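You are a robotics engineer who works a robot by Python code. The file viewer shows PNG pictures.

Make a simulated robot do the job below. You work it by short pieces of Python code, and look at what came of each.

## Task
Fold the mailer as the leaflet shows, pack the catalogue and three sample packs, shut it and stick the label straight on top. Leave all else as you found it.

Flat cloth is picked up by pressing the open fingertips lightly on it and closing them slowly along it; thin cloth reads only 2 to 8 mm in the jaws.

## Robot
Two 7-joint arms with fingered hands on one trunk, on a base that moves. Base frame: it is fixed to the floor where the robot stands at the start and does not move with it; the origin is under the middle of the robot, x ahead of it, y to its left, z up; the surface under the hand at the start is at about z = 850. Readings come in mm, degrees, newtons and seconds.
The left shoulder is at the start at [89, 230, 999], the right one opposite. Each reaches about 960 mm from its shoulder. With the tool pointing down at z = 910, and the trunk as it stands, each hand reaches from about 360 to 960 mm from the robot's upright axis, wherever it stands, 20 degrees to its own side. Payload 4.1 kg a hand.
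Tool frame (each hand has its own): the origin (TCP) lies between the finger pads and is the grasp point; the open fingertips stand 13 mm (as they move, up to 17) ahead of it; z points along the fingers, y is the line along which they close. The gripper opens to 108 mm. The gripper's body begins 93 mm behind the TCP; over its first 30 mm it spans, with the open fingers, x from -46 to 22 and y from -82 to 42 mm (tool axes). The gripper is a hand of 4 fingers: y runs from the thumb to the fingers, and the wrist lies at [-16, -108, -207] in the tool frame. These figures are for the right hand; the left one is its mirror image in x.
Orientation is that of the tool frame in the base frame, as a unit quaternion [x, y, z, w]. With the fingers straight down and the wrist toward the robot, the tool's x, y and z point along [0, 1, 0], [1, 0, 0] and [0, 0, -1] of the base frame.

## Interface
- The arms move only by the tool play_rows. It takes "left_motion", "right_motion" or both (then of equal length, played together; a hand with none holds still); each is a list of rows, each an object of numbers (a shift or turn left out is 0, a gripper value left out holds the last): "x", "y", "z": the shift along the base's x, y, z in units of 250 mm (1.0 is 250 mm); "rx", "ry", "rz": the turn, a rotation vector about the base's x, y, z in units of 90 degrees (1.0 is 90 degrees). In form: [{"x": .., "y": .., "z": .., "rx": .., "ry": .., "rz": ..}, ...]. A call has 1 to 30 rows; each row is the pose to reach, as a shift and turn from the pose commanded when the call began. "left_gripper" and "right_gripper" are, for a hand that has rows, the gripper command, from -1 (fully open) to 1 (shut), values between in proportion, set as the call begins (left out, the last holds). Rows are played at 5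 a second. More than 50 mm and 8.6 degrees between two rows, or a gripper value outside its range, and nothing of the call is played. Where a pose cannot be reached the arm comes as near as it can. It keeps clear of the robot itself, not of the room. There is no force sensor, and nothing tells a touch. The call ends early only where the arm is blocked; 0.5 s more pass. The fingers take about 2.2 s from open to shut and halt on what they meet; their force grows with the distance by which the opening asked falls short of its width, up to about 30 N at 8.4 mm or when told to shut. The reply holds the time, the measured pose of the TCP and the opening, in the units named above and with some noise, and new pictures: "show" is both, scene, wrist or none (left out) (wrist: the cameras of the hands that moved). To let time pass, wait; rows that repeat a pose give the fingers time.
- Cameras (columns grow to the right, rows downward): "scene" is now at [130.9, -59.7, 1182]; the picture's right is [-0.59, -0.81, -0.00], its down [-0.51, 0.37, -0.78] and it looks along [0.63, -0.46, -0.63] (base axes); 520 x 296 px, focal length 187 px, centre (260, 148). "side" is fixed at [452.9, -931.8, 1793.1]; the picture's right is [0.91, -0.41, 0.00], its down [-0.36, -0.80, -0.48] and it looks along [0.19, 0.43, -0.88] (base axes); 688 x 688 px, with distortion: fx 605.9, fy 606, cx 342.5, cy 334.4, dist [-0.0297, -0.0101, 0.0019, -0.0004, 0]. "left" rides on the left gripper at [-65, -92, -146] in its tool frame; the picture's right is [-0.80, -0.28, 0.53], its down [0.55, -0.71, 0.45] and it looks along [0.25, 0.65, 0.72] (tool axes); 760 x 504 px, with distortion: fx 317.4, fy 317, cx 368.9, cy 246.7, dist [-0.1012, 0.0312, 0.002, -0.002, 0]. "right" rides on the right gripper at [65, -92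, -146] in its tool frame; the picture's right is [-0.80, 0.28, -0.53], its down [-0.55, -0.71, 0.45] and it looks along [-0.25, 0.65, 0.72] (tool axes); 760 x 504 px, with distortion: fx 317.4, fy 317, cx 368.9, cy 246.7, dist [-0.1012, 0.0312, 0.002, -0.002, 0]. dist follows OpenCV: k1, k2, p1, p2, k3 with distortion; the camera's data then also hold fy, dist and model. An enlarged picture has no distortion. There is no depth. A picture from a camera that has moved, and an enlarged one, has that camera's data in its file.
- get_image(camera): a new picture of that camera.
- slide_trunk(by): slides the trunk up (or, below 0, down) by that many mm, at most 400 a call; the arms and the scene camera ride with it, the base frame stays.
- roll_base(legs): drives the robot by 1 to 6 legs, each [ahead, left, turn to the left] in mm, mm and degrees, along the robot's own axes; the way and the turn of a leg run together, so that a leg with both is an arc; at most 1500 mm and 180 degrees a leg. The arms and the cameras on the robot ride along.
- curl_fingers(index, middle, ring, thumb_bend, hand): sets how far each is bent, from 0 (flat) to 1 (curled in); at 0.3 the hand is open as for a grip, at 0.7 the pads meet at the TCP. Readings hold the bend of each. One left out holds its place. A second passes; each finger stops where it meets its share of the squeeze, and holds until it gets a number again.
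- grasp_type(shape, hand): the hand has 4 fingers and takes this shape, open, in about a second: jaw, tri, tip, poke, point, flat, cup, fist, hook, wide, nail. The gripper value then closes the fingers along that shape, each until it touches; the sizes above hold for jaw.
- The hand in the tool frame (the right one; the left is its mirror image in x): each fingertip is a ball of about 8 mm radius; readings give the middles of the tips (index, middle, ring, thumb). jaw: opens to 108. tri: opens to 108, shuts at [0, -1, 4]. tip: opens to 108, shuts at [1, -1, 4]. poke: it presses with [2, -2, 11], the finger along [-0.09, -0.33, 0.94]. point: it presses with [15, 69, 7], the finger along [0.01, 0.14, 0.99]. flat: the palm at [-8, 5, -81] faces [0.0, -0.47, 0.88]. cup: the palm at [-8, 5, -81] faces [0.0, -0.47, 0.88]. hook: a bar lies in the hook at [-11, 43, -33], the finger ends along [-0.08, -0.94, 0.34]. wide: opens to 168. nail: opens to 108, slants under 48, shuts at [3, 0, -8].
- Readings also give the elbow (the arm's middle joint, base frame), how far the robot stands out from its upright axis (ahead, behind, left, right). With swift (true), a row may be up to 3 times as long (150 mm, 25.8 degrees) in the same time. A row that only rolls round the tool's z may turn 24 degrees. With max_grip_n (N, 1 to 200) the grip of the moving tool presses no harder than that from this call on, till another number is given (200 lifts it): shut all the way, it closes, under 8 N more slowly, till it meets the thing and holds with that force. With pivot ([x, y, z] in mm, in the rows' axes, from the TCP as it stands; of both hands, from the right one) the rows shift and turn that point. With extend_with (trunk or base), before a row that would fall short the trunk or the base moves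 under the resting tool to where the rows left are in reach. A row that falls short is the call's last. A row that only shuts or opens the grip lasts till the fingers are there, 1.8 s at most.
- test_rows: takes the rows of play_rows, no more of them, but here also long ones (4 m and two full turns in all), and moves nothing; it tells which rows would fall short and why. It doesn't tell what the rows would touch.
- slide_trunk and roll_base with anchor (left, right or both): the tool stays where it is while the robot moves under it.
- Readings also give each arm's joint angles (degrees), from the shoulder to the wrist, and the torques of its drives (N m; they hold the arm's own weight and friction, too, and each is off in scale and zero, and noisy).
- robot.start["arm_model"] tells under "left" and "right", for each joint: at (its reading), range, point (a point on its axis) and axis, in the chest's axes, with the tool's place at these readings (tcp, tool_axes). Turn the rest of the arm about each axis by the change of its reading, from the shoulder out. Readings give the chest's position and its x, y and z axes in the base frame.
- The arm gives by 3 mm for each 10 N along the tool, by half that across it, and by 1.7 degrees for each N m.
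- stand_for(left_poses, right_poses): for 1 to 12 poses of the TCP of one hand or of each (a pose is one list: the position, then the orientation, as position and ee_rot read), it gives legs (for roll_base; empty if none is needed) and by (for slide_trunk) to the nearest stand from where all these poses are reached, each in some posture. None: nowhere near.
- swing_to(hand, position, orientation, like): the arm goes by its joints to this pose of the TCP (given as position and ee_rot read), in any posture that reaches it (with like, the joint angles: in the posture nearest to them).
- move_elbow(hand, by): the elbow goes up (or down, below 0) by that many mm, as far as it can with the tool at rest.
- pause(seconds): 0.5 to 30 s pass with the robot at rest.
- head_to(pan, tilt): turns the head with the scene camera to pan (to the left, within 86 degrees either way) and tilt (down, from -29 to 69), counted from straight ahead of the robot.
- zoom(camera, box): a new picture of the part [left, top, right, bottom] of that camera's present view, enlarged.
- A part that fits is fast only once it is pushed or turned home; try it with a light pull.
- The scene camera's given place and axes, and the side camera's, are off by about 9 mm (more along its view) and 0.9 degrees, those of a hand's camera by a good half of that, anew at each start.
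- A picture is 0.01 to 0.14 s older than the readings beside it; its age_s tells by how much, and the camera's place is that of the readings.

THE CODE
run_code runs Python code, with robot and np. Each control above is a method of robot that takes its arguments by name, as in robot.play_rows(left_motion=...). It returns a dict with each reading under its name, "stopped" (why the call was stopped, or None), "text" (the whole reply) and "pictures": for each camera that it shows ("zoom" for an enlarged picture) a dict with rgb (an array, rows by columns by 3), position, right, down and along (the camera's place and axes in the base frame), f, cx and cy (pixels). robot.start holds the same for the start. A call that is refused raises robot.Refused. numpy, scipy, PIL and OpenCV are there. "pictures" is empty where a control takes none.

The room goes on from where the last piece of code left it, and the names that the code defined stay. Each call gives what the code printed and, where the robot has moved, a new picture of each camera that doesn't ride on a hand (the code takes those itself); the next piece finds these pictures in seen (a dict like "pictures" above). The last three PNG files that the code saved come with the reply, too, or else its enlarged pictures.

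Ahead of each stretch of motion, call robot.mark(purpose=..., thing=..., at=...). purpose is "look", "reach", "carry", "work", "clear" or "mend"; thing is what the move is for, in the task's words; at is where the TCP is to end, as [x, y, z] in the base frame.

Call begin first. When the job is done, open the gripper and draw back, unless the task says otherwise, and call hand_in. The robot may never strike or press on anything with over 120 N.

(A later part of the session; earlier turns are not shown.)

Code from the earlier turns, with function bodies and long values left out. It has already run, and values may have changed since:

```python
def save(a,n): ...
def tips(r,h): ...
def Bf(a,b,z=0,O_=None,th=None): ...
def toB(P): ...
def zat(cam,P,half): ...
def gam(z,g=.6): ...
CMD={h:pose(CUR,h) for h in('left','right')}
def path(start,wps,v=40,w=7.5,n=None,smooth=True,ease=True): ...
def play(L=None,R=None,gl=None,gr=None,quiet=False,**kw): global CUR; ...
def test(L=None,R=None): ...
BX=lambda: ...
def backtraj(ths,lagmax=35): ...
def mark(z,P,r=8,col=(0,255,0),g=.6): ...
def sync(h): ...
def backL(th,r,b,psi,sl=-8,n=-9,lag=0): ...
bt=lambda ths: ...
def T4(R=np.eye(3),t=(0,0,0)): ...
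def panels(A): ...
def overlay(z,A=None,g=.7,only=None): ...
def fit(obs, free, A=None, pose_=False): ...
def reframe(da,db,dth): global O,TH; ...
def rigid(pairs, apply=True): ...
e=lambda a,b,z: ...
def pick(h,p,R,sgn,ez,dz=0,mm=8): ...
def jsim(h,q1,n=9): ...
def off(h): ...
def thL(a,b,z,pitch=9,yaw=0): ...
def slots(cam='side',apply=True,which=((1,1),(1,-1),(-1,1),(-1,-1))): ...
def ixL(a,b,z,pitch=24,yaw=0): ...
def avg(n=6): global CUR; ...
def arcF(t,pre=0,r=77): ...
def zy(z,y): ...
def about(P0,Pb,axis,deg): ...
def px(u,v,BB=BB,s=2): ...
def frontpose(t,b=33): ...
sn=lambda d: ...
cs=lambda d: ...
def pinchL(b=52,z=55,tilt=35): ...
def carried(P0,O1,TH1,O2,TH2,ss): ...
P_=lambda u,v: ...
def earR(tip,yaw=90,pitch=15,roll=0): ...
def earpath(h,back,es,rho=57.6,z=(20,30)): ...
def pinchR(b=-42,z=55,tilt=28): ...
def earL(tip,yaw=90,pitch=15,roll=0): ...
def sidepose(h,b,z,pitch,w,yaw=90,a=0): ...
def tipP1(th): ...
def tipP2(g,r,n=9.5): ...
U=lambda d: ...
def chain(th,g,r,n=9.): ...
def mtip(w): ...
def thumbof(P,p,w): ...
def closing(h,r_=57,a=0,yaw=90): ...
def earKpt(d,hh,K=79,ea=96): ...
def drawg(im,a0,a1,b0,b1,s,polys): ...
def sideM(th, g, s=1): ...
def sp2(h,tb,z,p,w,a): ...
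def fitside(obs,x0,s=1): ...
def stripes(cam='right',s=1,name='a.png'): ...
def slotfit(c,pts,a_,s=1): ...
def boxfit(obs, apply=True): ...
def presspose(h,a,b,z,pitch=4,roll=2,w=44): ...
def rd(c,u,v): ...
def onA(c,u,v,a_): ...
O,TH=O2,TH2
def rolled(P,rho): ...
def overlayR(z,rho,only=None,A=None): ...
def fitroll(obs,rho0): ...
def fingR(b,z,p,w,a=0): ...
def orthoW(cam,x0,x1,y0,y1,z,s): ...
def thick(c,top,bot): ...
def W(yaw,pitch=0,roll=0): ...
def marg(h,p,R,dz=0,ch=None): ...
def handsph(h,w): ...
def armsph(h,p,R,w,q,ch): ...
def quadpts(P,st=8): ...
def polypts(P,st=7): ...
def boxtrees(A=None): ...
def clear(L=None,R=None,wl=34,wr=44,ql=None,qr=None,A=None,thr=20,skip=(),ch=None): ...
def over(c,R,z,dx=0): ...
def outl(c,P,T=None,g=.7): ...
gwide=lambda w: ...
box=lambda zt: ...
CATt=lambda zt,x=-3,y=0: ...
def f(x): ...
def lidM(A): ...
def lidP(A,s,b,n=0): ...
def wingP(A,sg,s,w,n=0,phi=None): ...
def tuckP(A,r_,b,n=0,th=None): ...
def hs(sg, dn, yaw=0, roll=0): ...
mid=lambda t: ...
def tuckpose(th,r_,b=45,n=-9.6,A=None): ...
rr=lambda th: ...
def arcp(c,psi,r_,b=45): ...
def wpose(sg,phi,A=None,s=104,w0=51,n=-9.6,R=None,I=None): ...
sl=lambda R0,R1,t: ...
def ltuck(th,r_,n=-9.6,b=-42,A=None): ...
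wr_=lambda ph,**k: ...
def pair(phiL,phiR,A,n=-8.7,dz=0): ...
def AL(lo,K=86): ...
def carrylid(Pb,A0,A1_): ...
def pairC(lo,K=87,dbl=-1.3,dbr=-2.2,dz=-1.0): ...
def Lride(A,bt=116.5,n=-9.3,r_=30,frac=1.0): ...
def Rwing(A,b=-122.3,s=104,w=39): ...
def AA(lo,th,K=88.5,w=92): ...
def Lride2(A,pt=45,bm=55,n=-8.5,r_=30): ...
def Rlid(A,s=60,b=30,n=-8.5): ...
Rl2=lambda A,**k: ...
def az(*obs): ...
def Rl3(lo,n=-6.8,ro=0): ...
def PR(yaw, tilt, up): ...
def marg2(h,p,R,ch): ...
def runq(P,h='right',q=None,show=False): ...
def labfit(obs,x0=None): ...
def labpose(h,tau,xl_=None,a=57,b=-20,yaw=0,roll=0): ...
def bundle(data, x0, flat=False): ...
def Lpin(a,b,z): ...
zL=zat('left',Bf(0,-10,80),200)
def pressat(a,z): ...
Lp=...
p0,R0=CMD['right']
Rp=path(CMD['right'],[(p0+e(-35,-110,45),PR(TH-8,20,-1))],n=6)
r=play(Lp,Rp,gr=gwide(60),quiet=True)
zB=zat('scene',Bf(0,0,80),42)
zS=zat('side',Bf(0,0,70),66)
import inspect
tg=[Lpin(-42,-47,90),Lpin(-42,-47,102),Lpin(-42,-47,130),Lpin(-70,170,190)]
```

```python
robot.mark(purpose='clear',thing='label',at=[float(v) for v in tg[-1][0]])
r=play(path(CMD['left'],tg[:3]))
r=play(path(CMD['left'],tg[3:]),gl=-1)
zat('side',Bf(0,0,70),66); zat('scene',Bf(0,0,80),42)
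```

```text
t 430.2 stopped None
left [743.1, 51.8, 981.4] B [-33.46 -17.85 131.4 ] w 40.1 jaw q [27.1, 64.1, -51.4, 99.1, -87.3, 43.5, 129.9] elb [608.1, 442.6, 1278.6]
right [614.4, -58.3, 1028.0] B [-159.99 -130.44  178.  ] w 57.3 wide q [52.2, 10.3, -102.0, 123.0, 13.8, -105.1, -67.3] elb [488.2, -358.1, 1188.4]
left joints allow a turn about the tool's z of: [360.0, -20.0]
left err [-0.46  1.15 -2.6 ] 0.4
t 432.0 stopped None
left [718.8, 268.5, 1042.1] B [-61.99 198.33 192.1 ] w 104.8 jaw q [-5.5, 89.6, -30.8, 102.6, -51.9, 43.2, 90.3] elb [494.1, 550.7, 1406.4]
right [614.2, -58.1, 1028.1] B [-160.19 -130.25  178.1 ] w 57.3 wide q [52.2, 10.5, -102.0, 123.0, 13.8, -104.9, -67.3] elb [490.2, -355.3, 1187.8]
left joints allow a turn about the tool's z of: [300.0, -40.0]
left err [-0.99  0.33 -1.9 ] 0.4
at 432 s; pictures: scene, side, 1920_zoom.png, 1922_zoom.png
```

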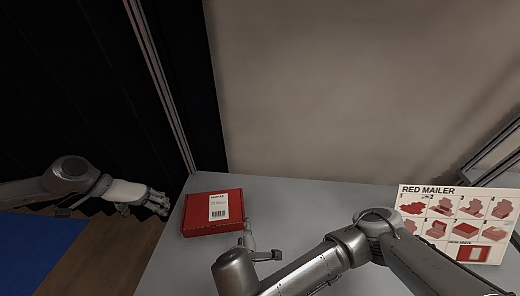

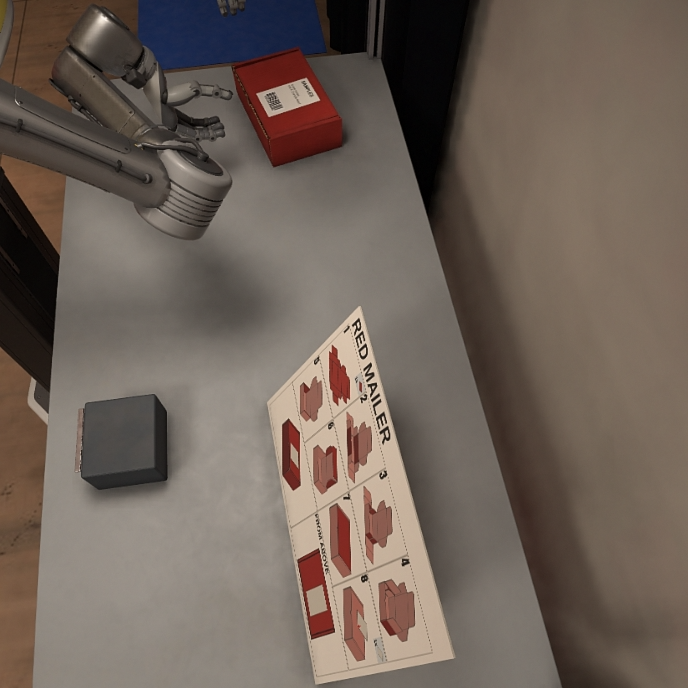

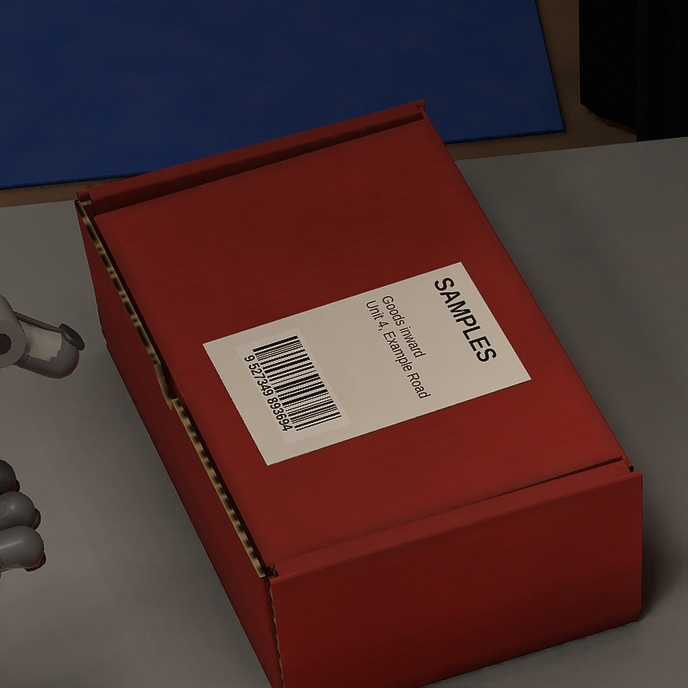

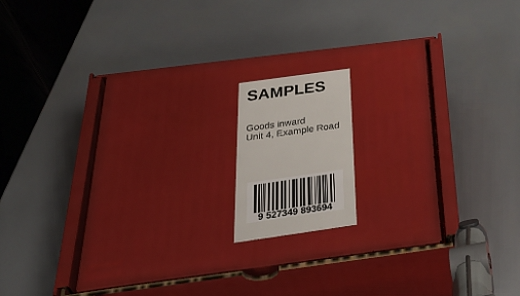

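```python
z1=robot.zoom(camera='scene',box=[385,178,520,272])
z2=robot.zoom(camera='scene',box=[432,232,502,272])
z3=robot.zoom(camera='side',box=[50,370,200,520])
```

```text
at 432 s; pictures: 1924_zoom.png, 1925_zoom.png, 1926_zoom.png
```

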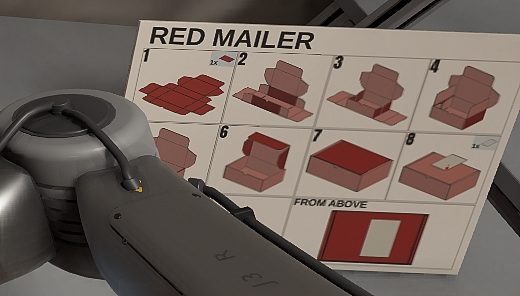

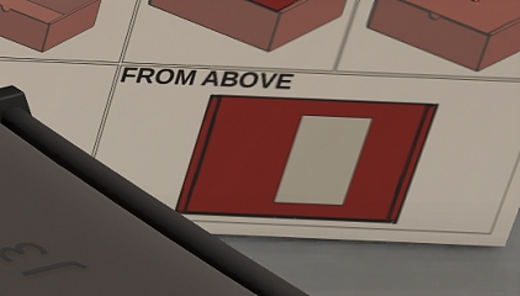

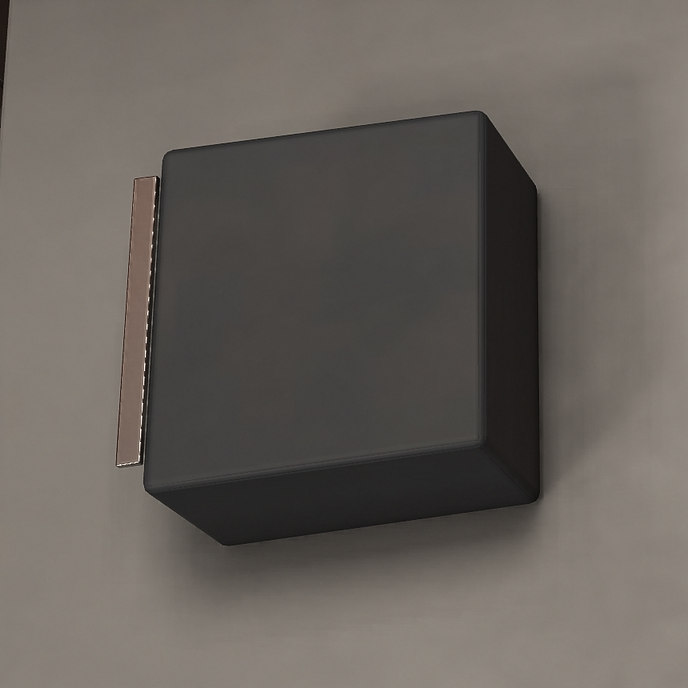

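Request:
hand_in()

```text
Handed in.
```

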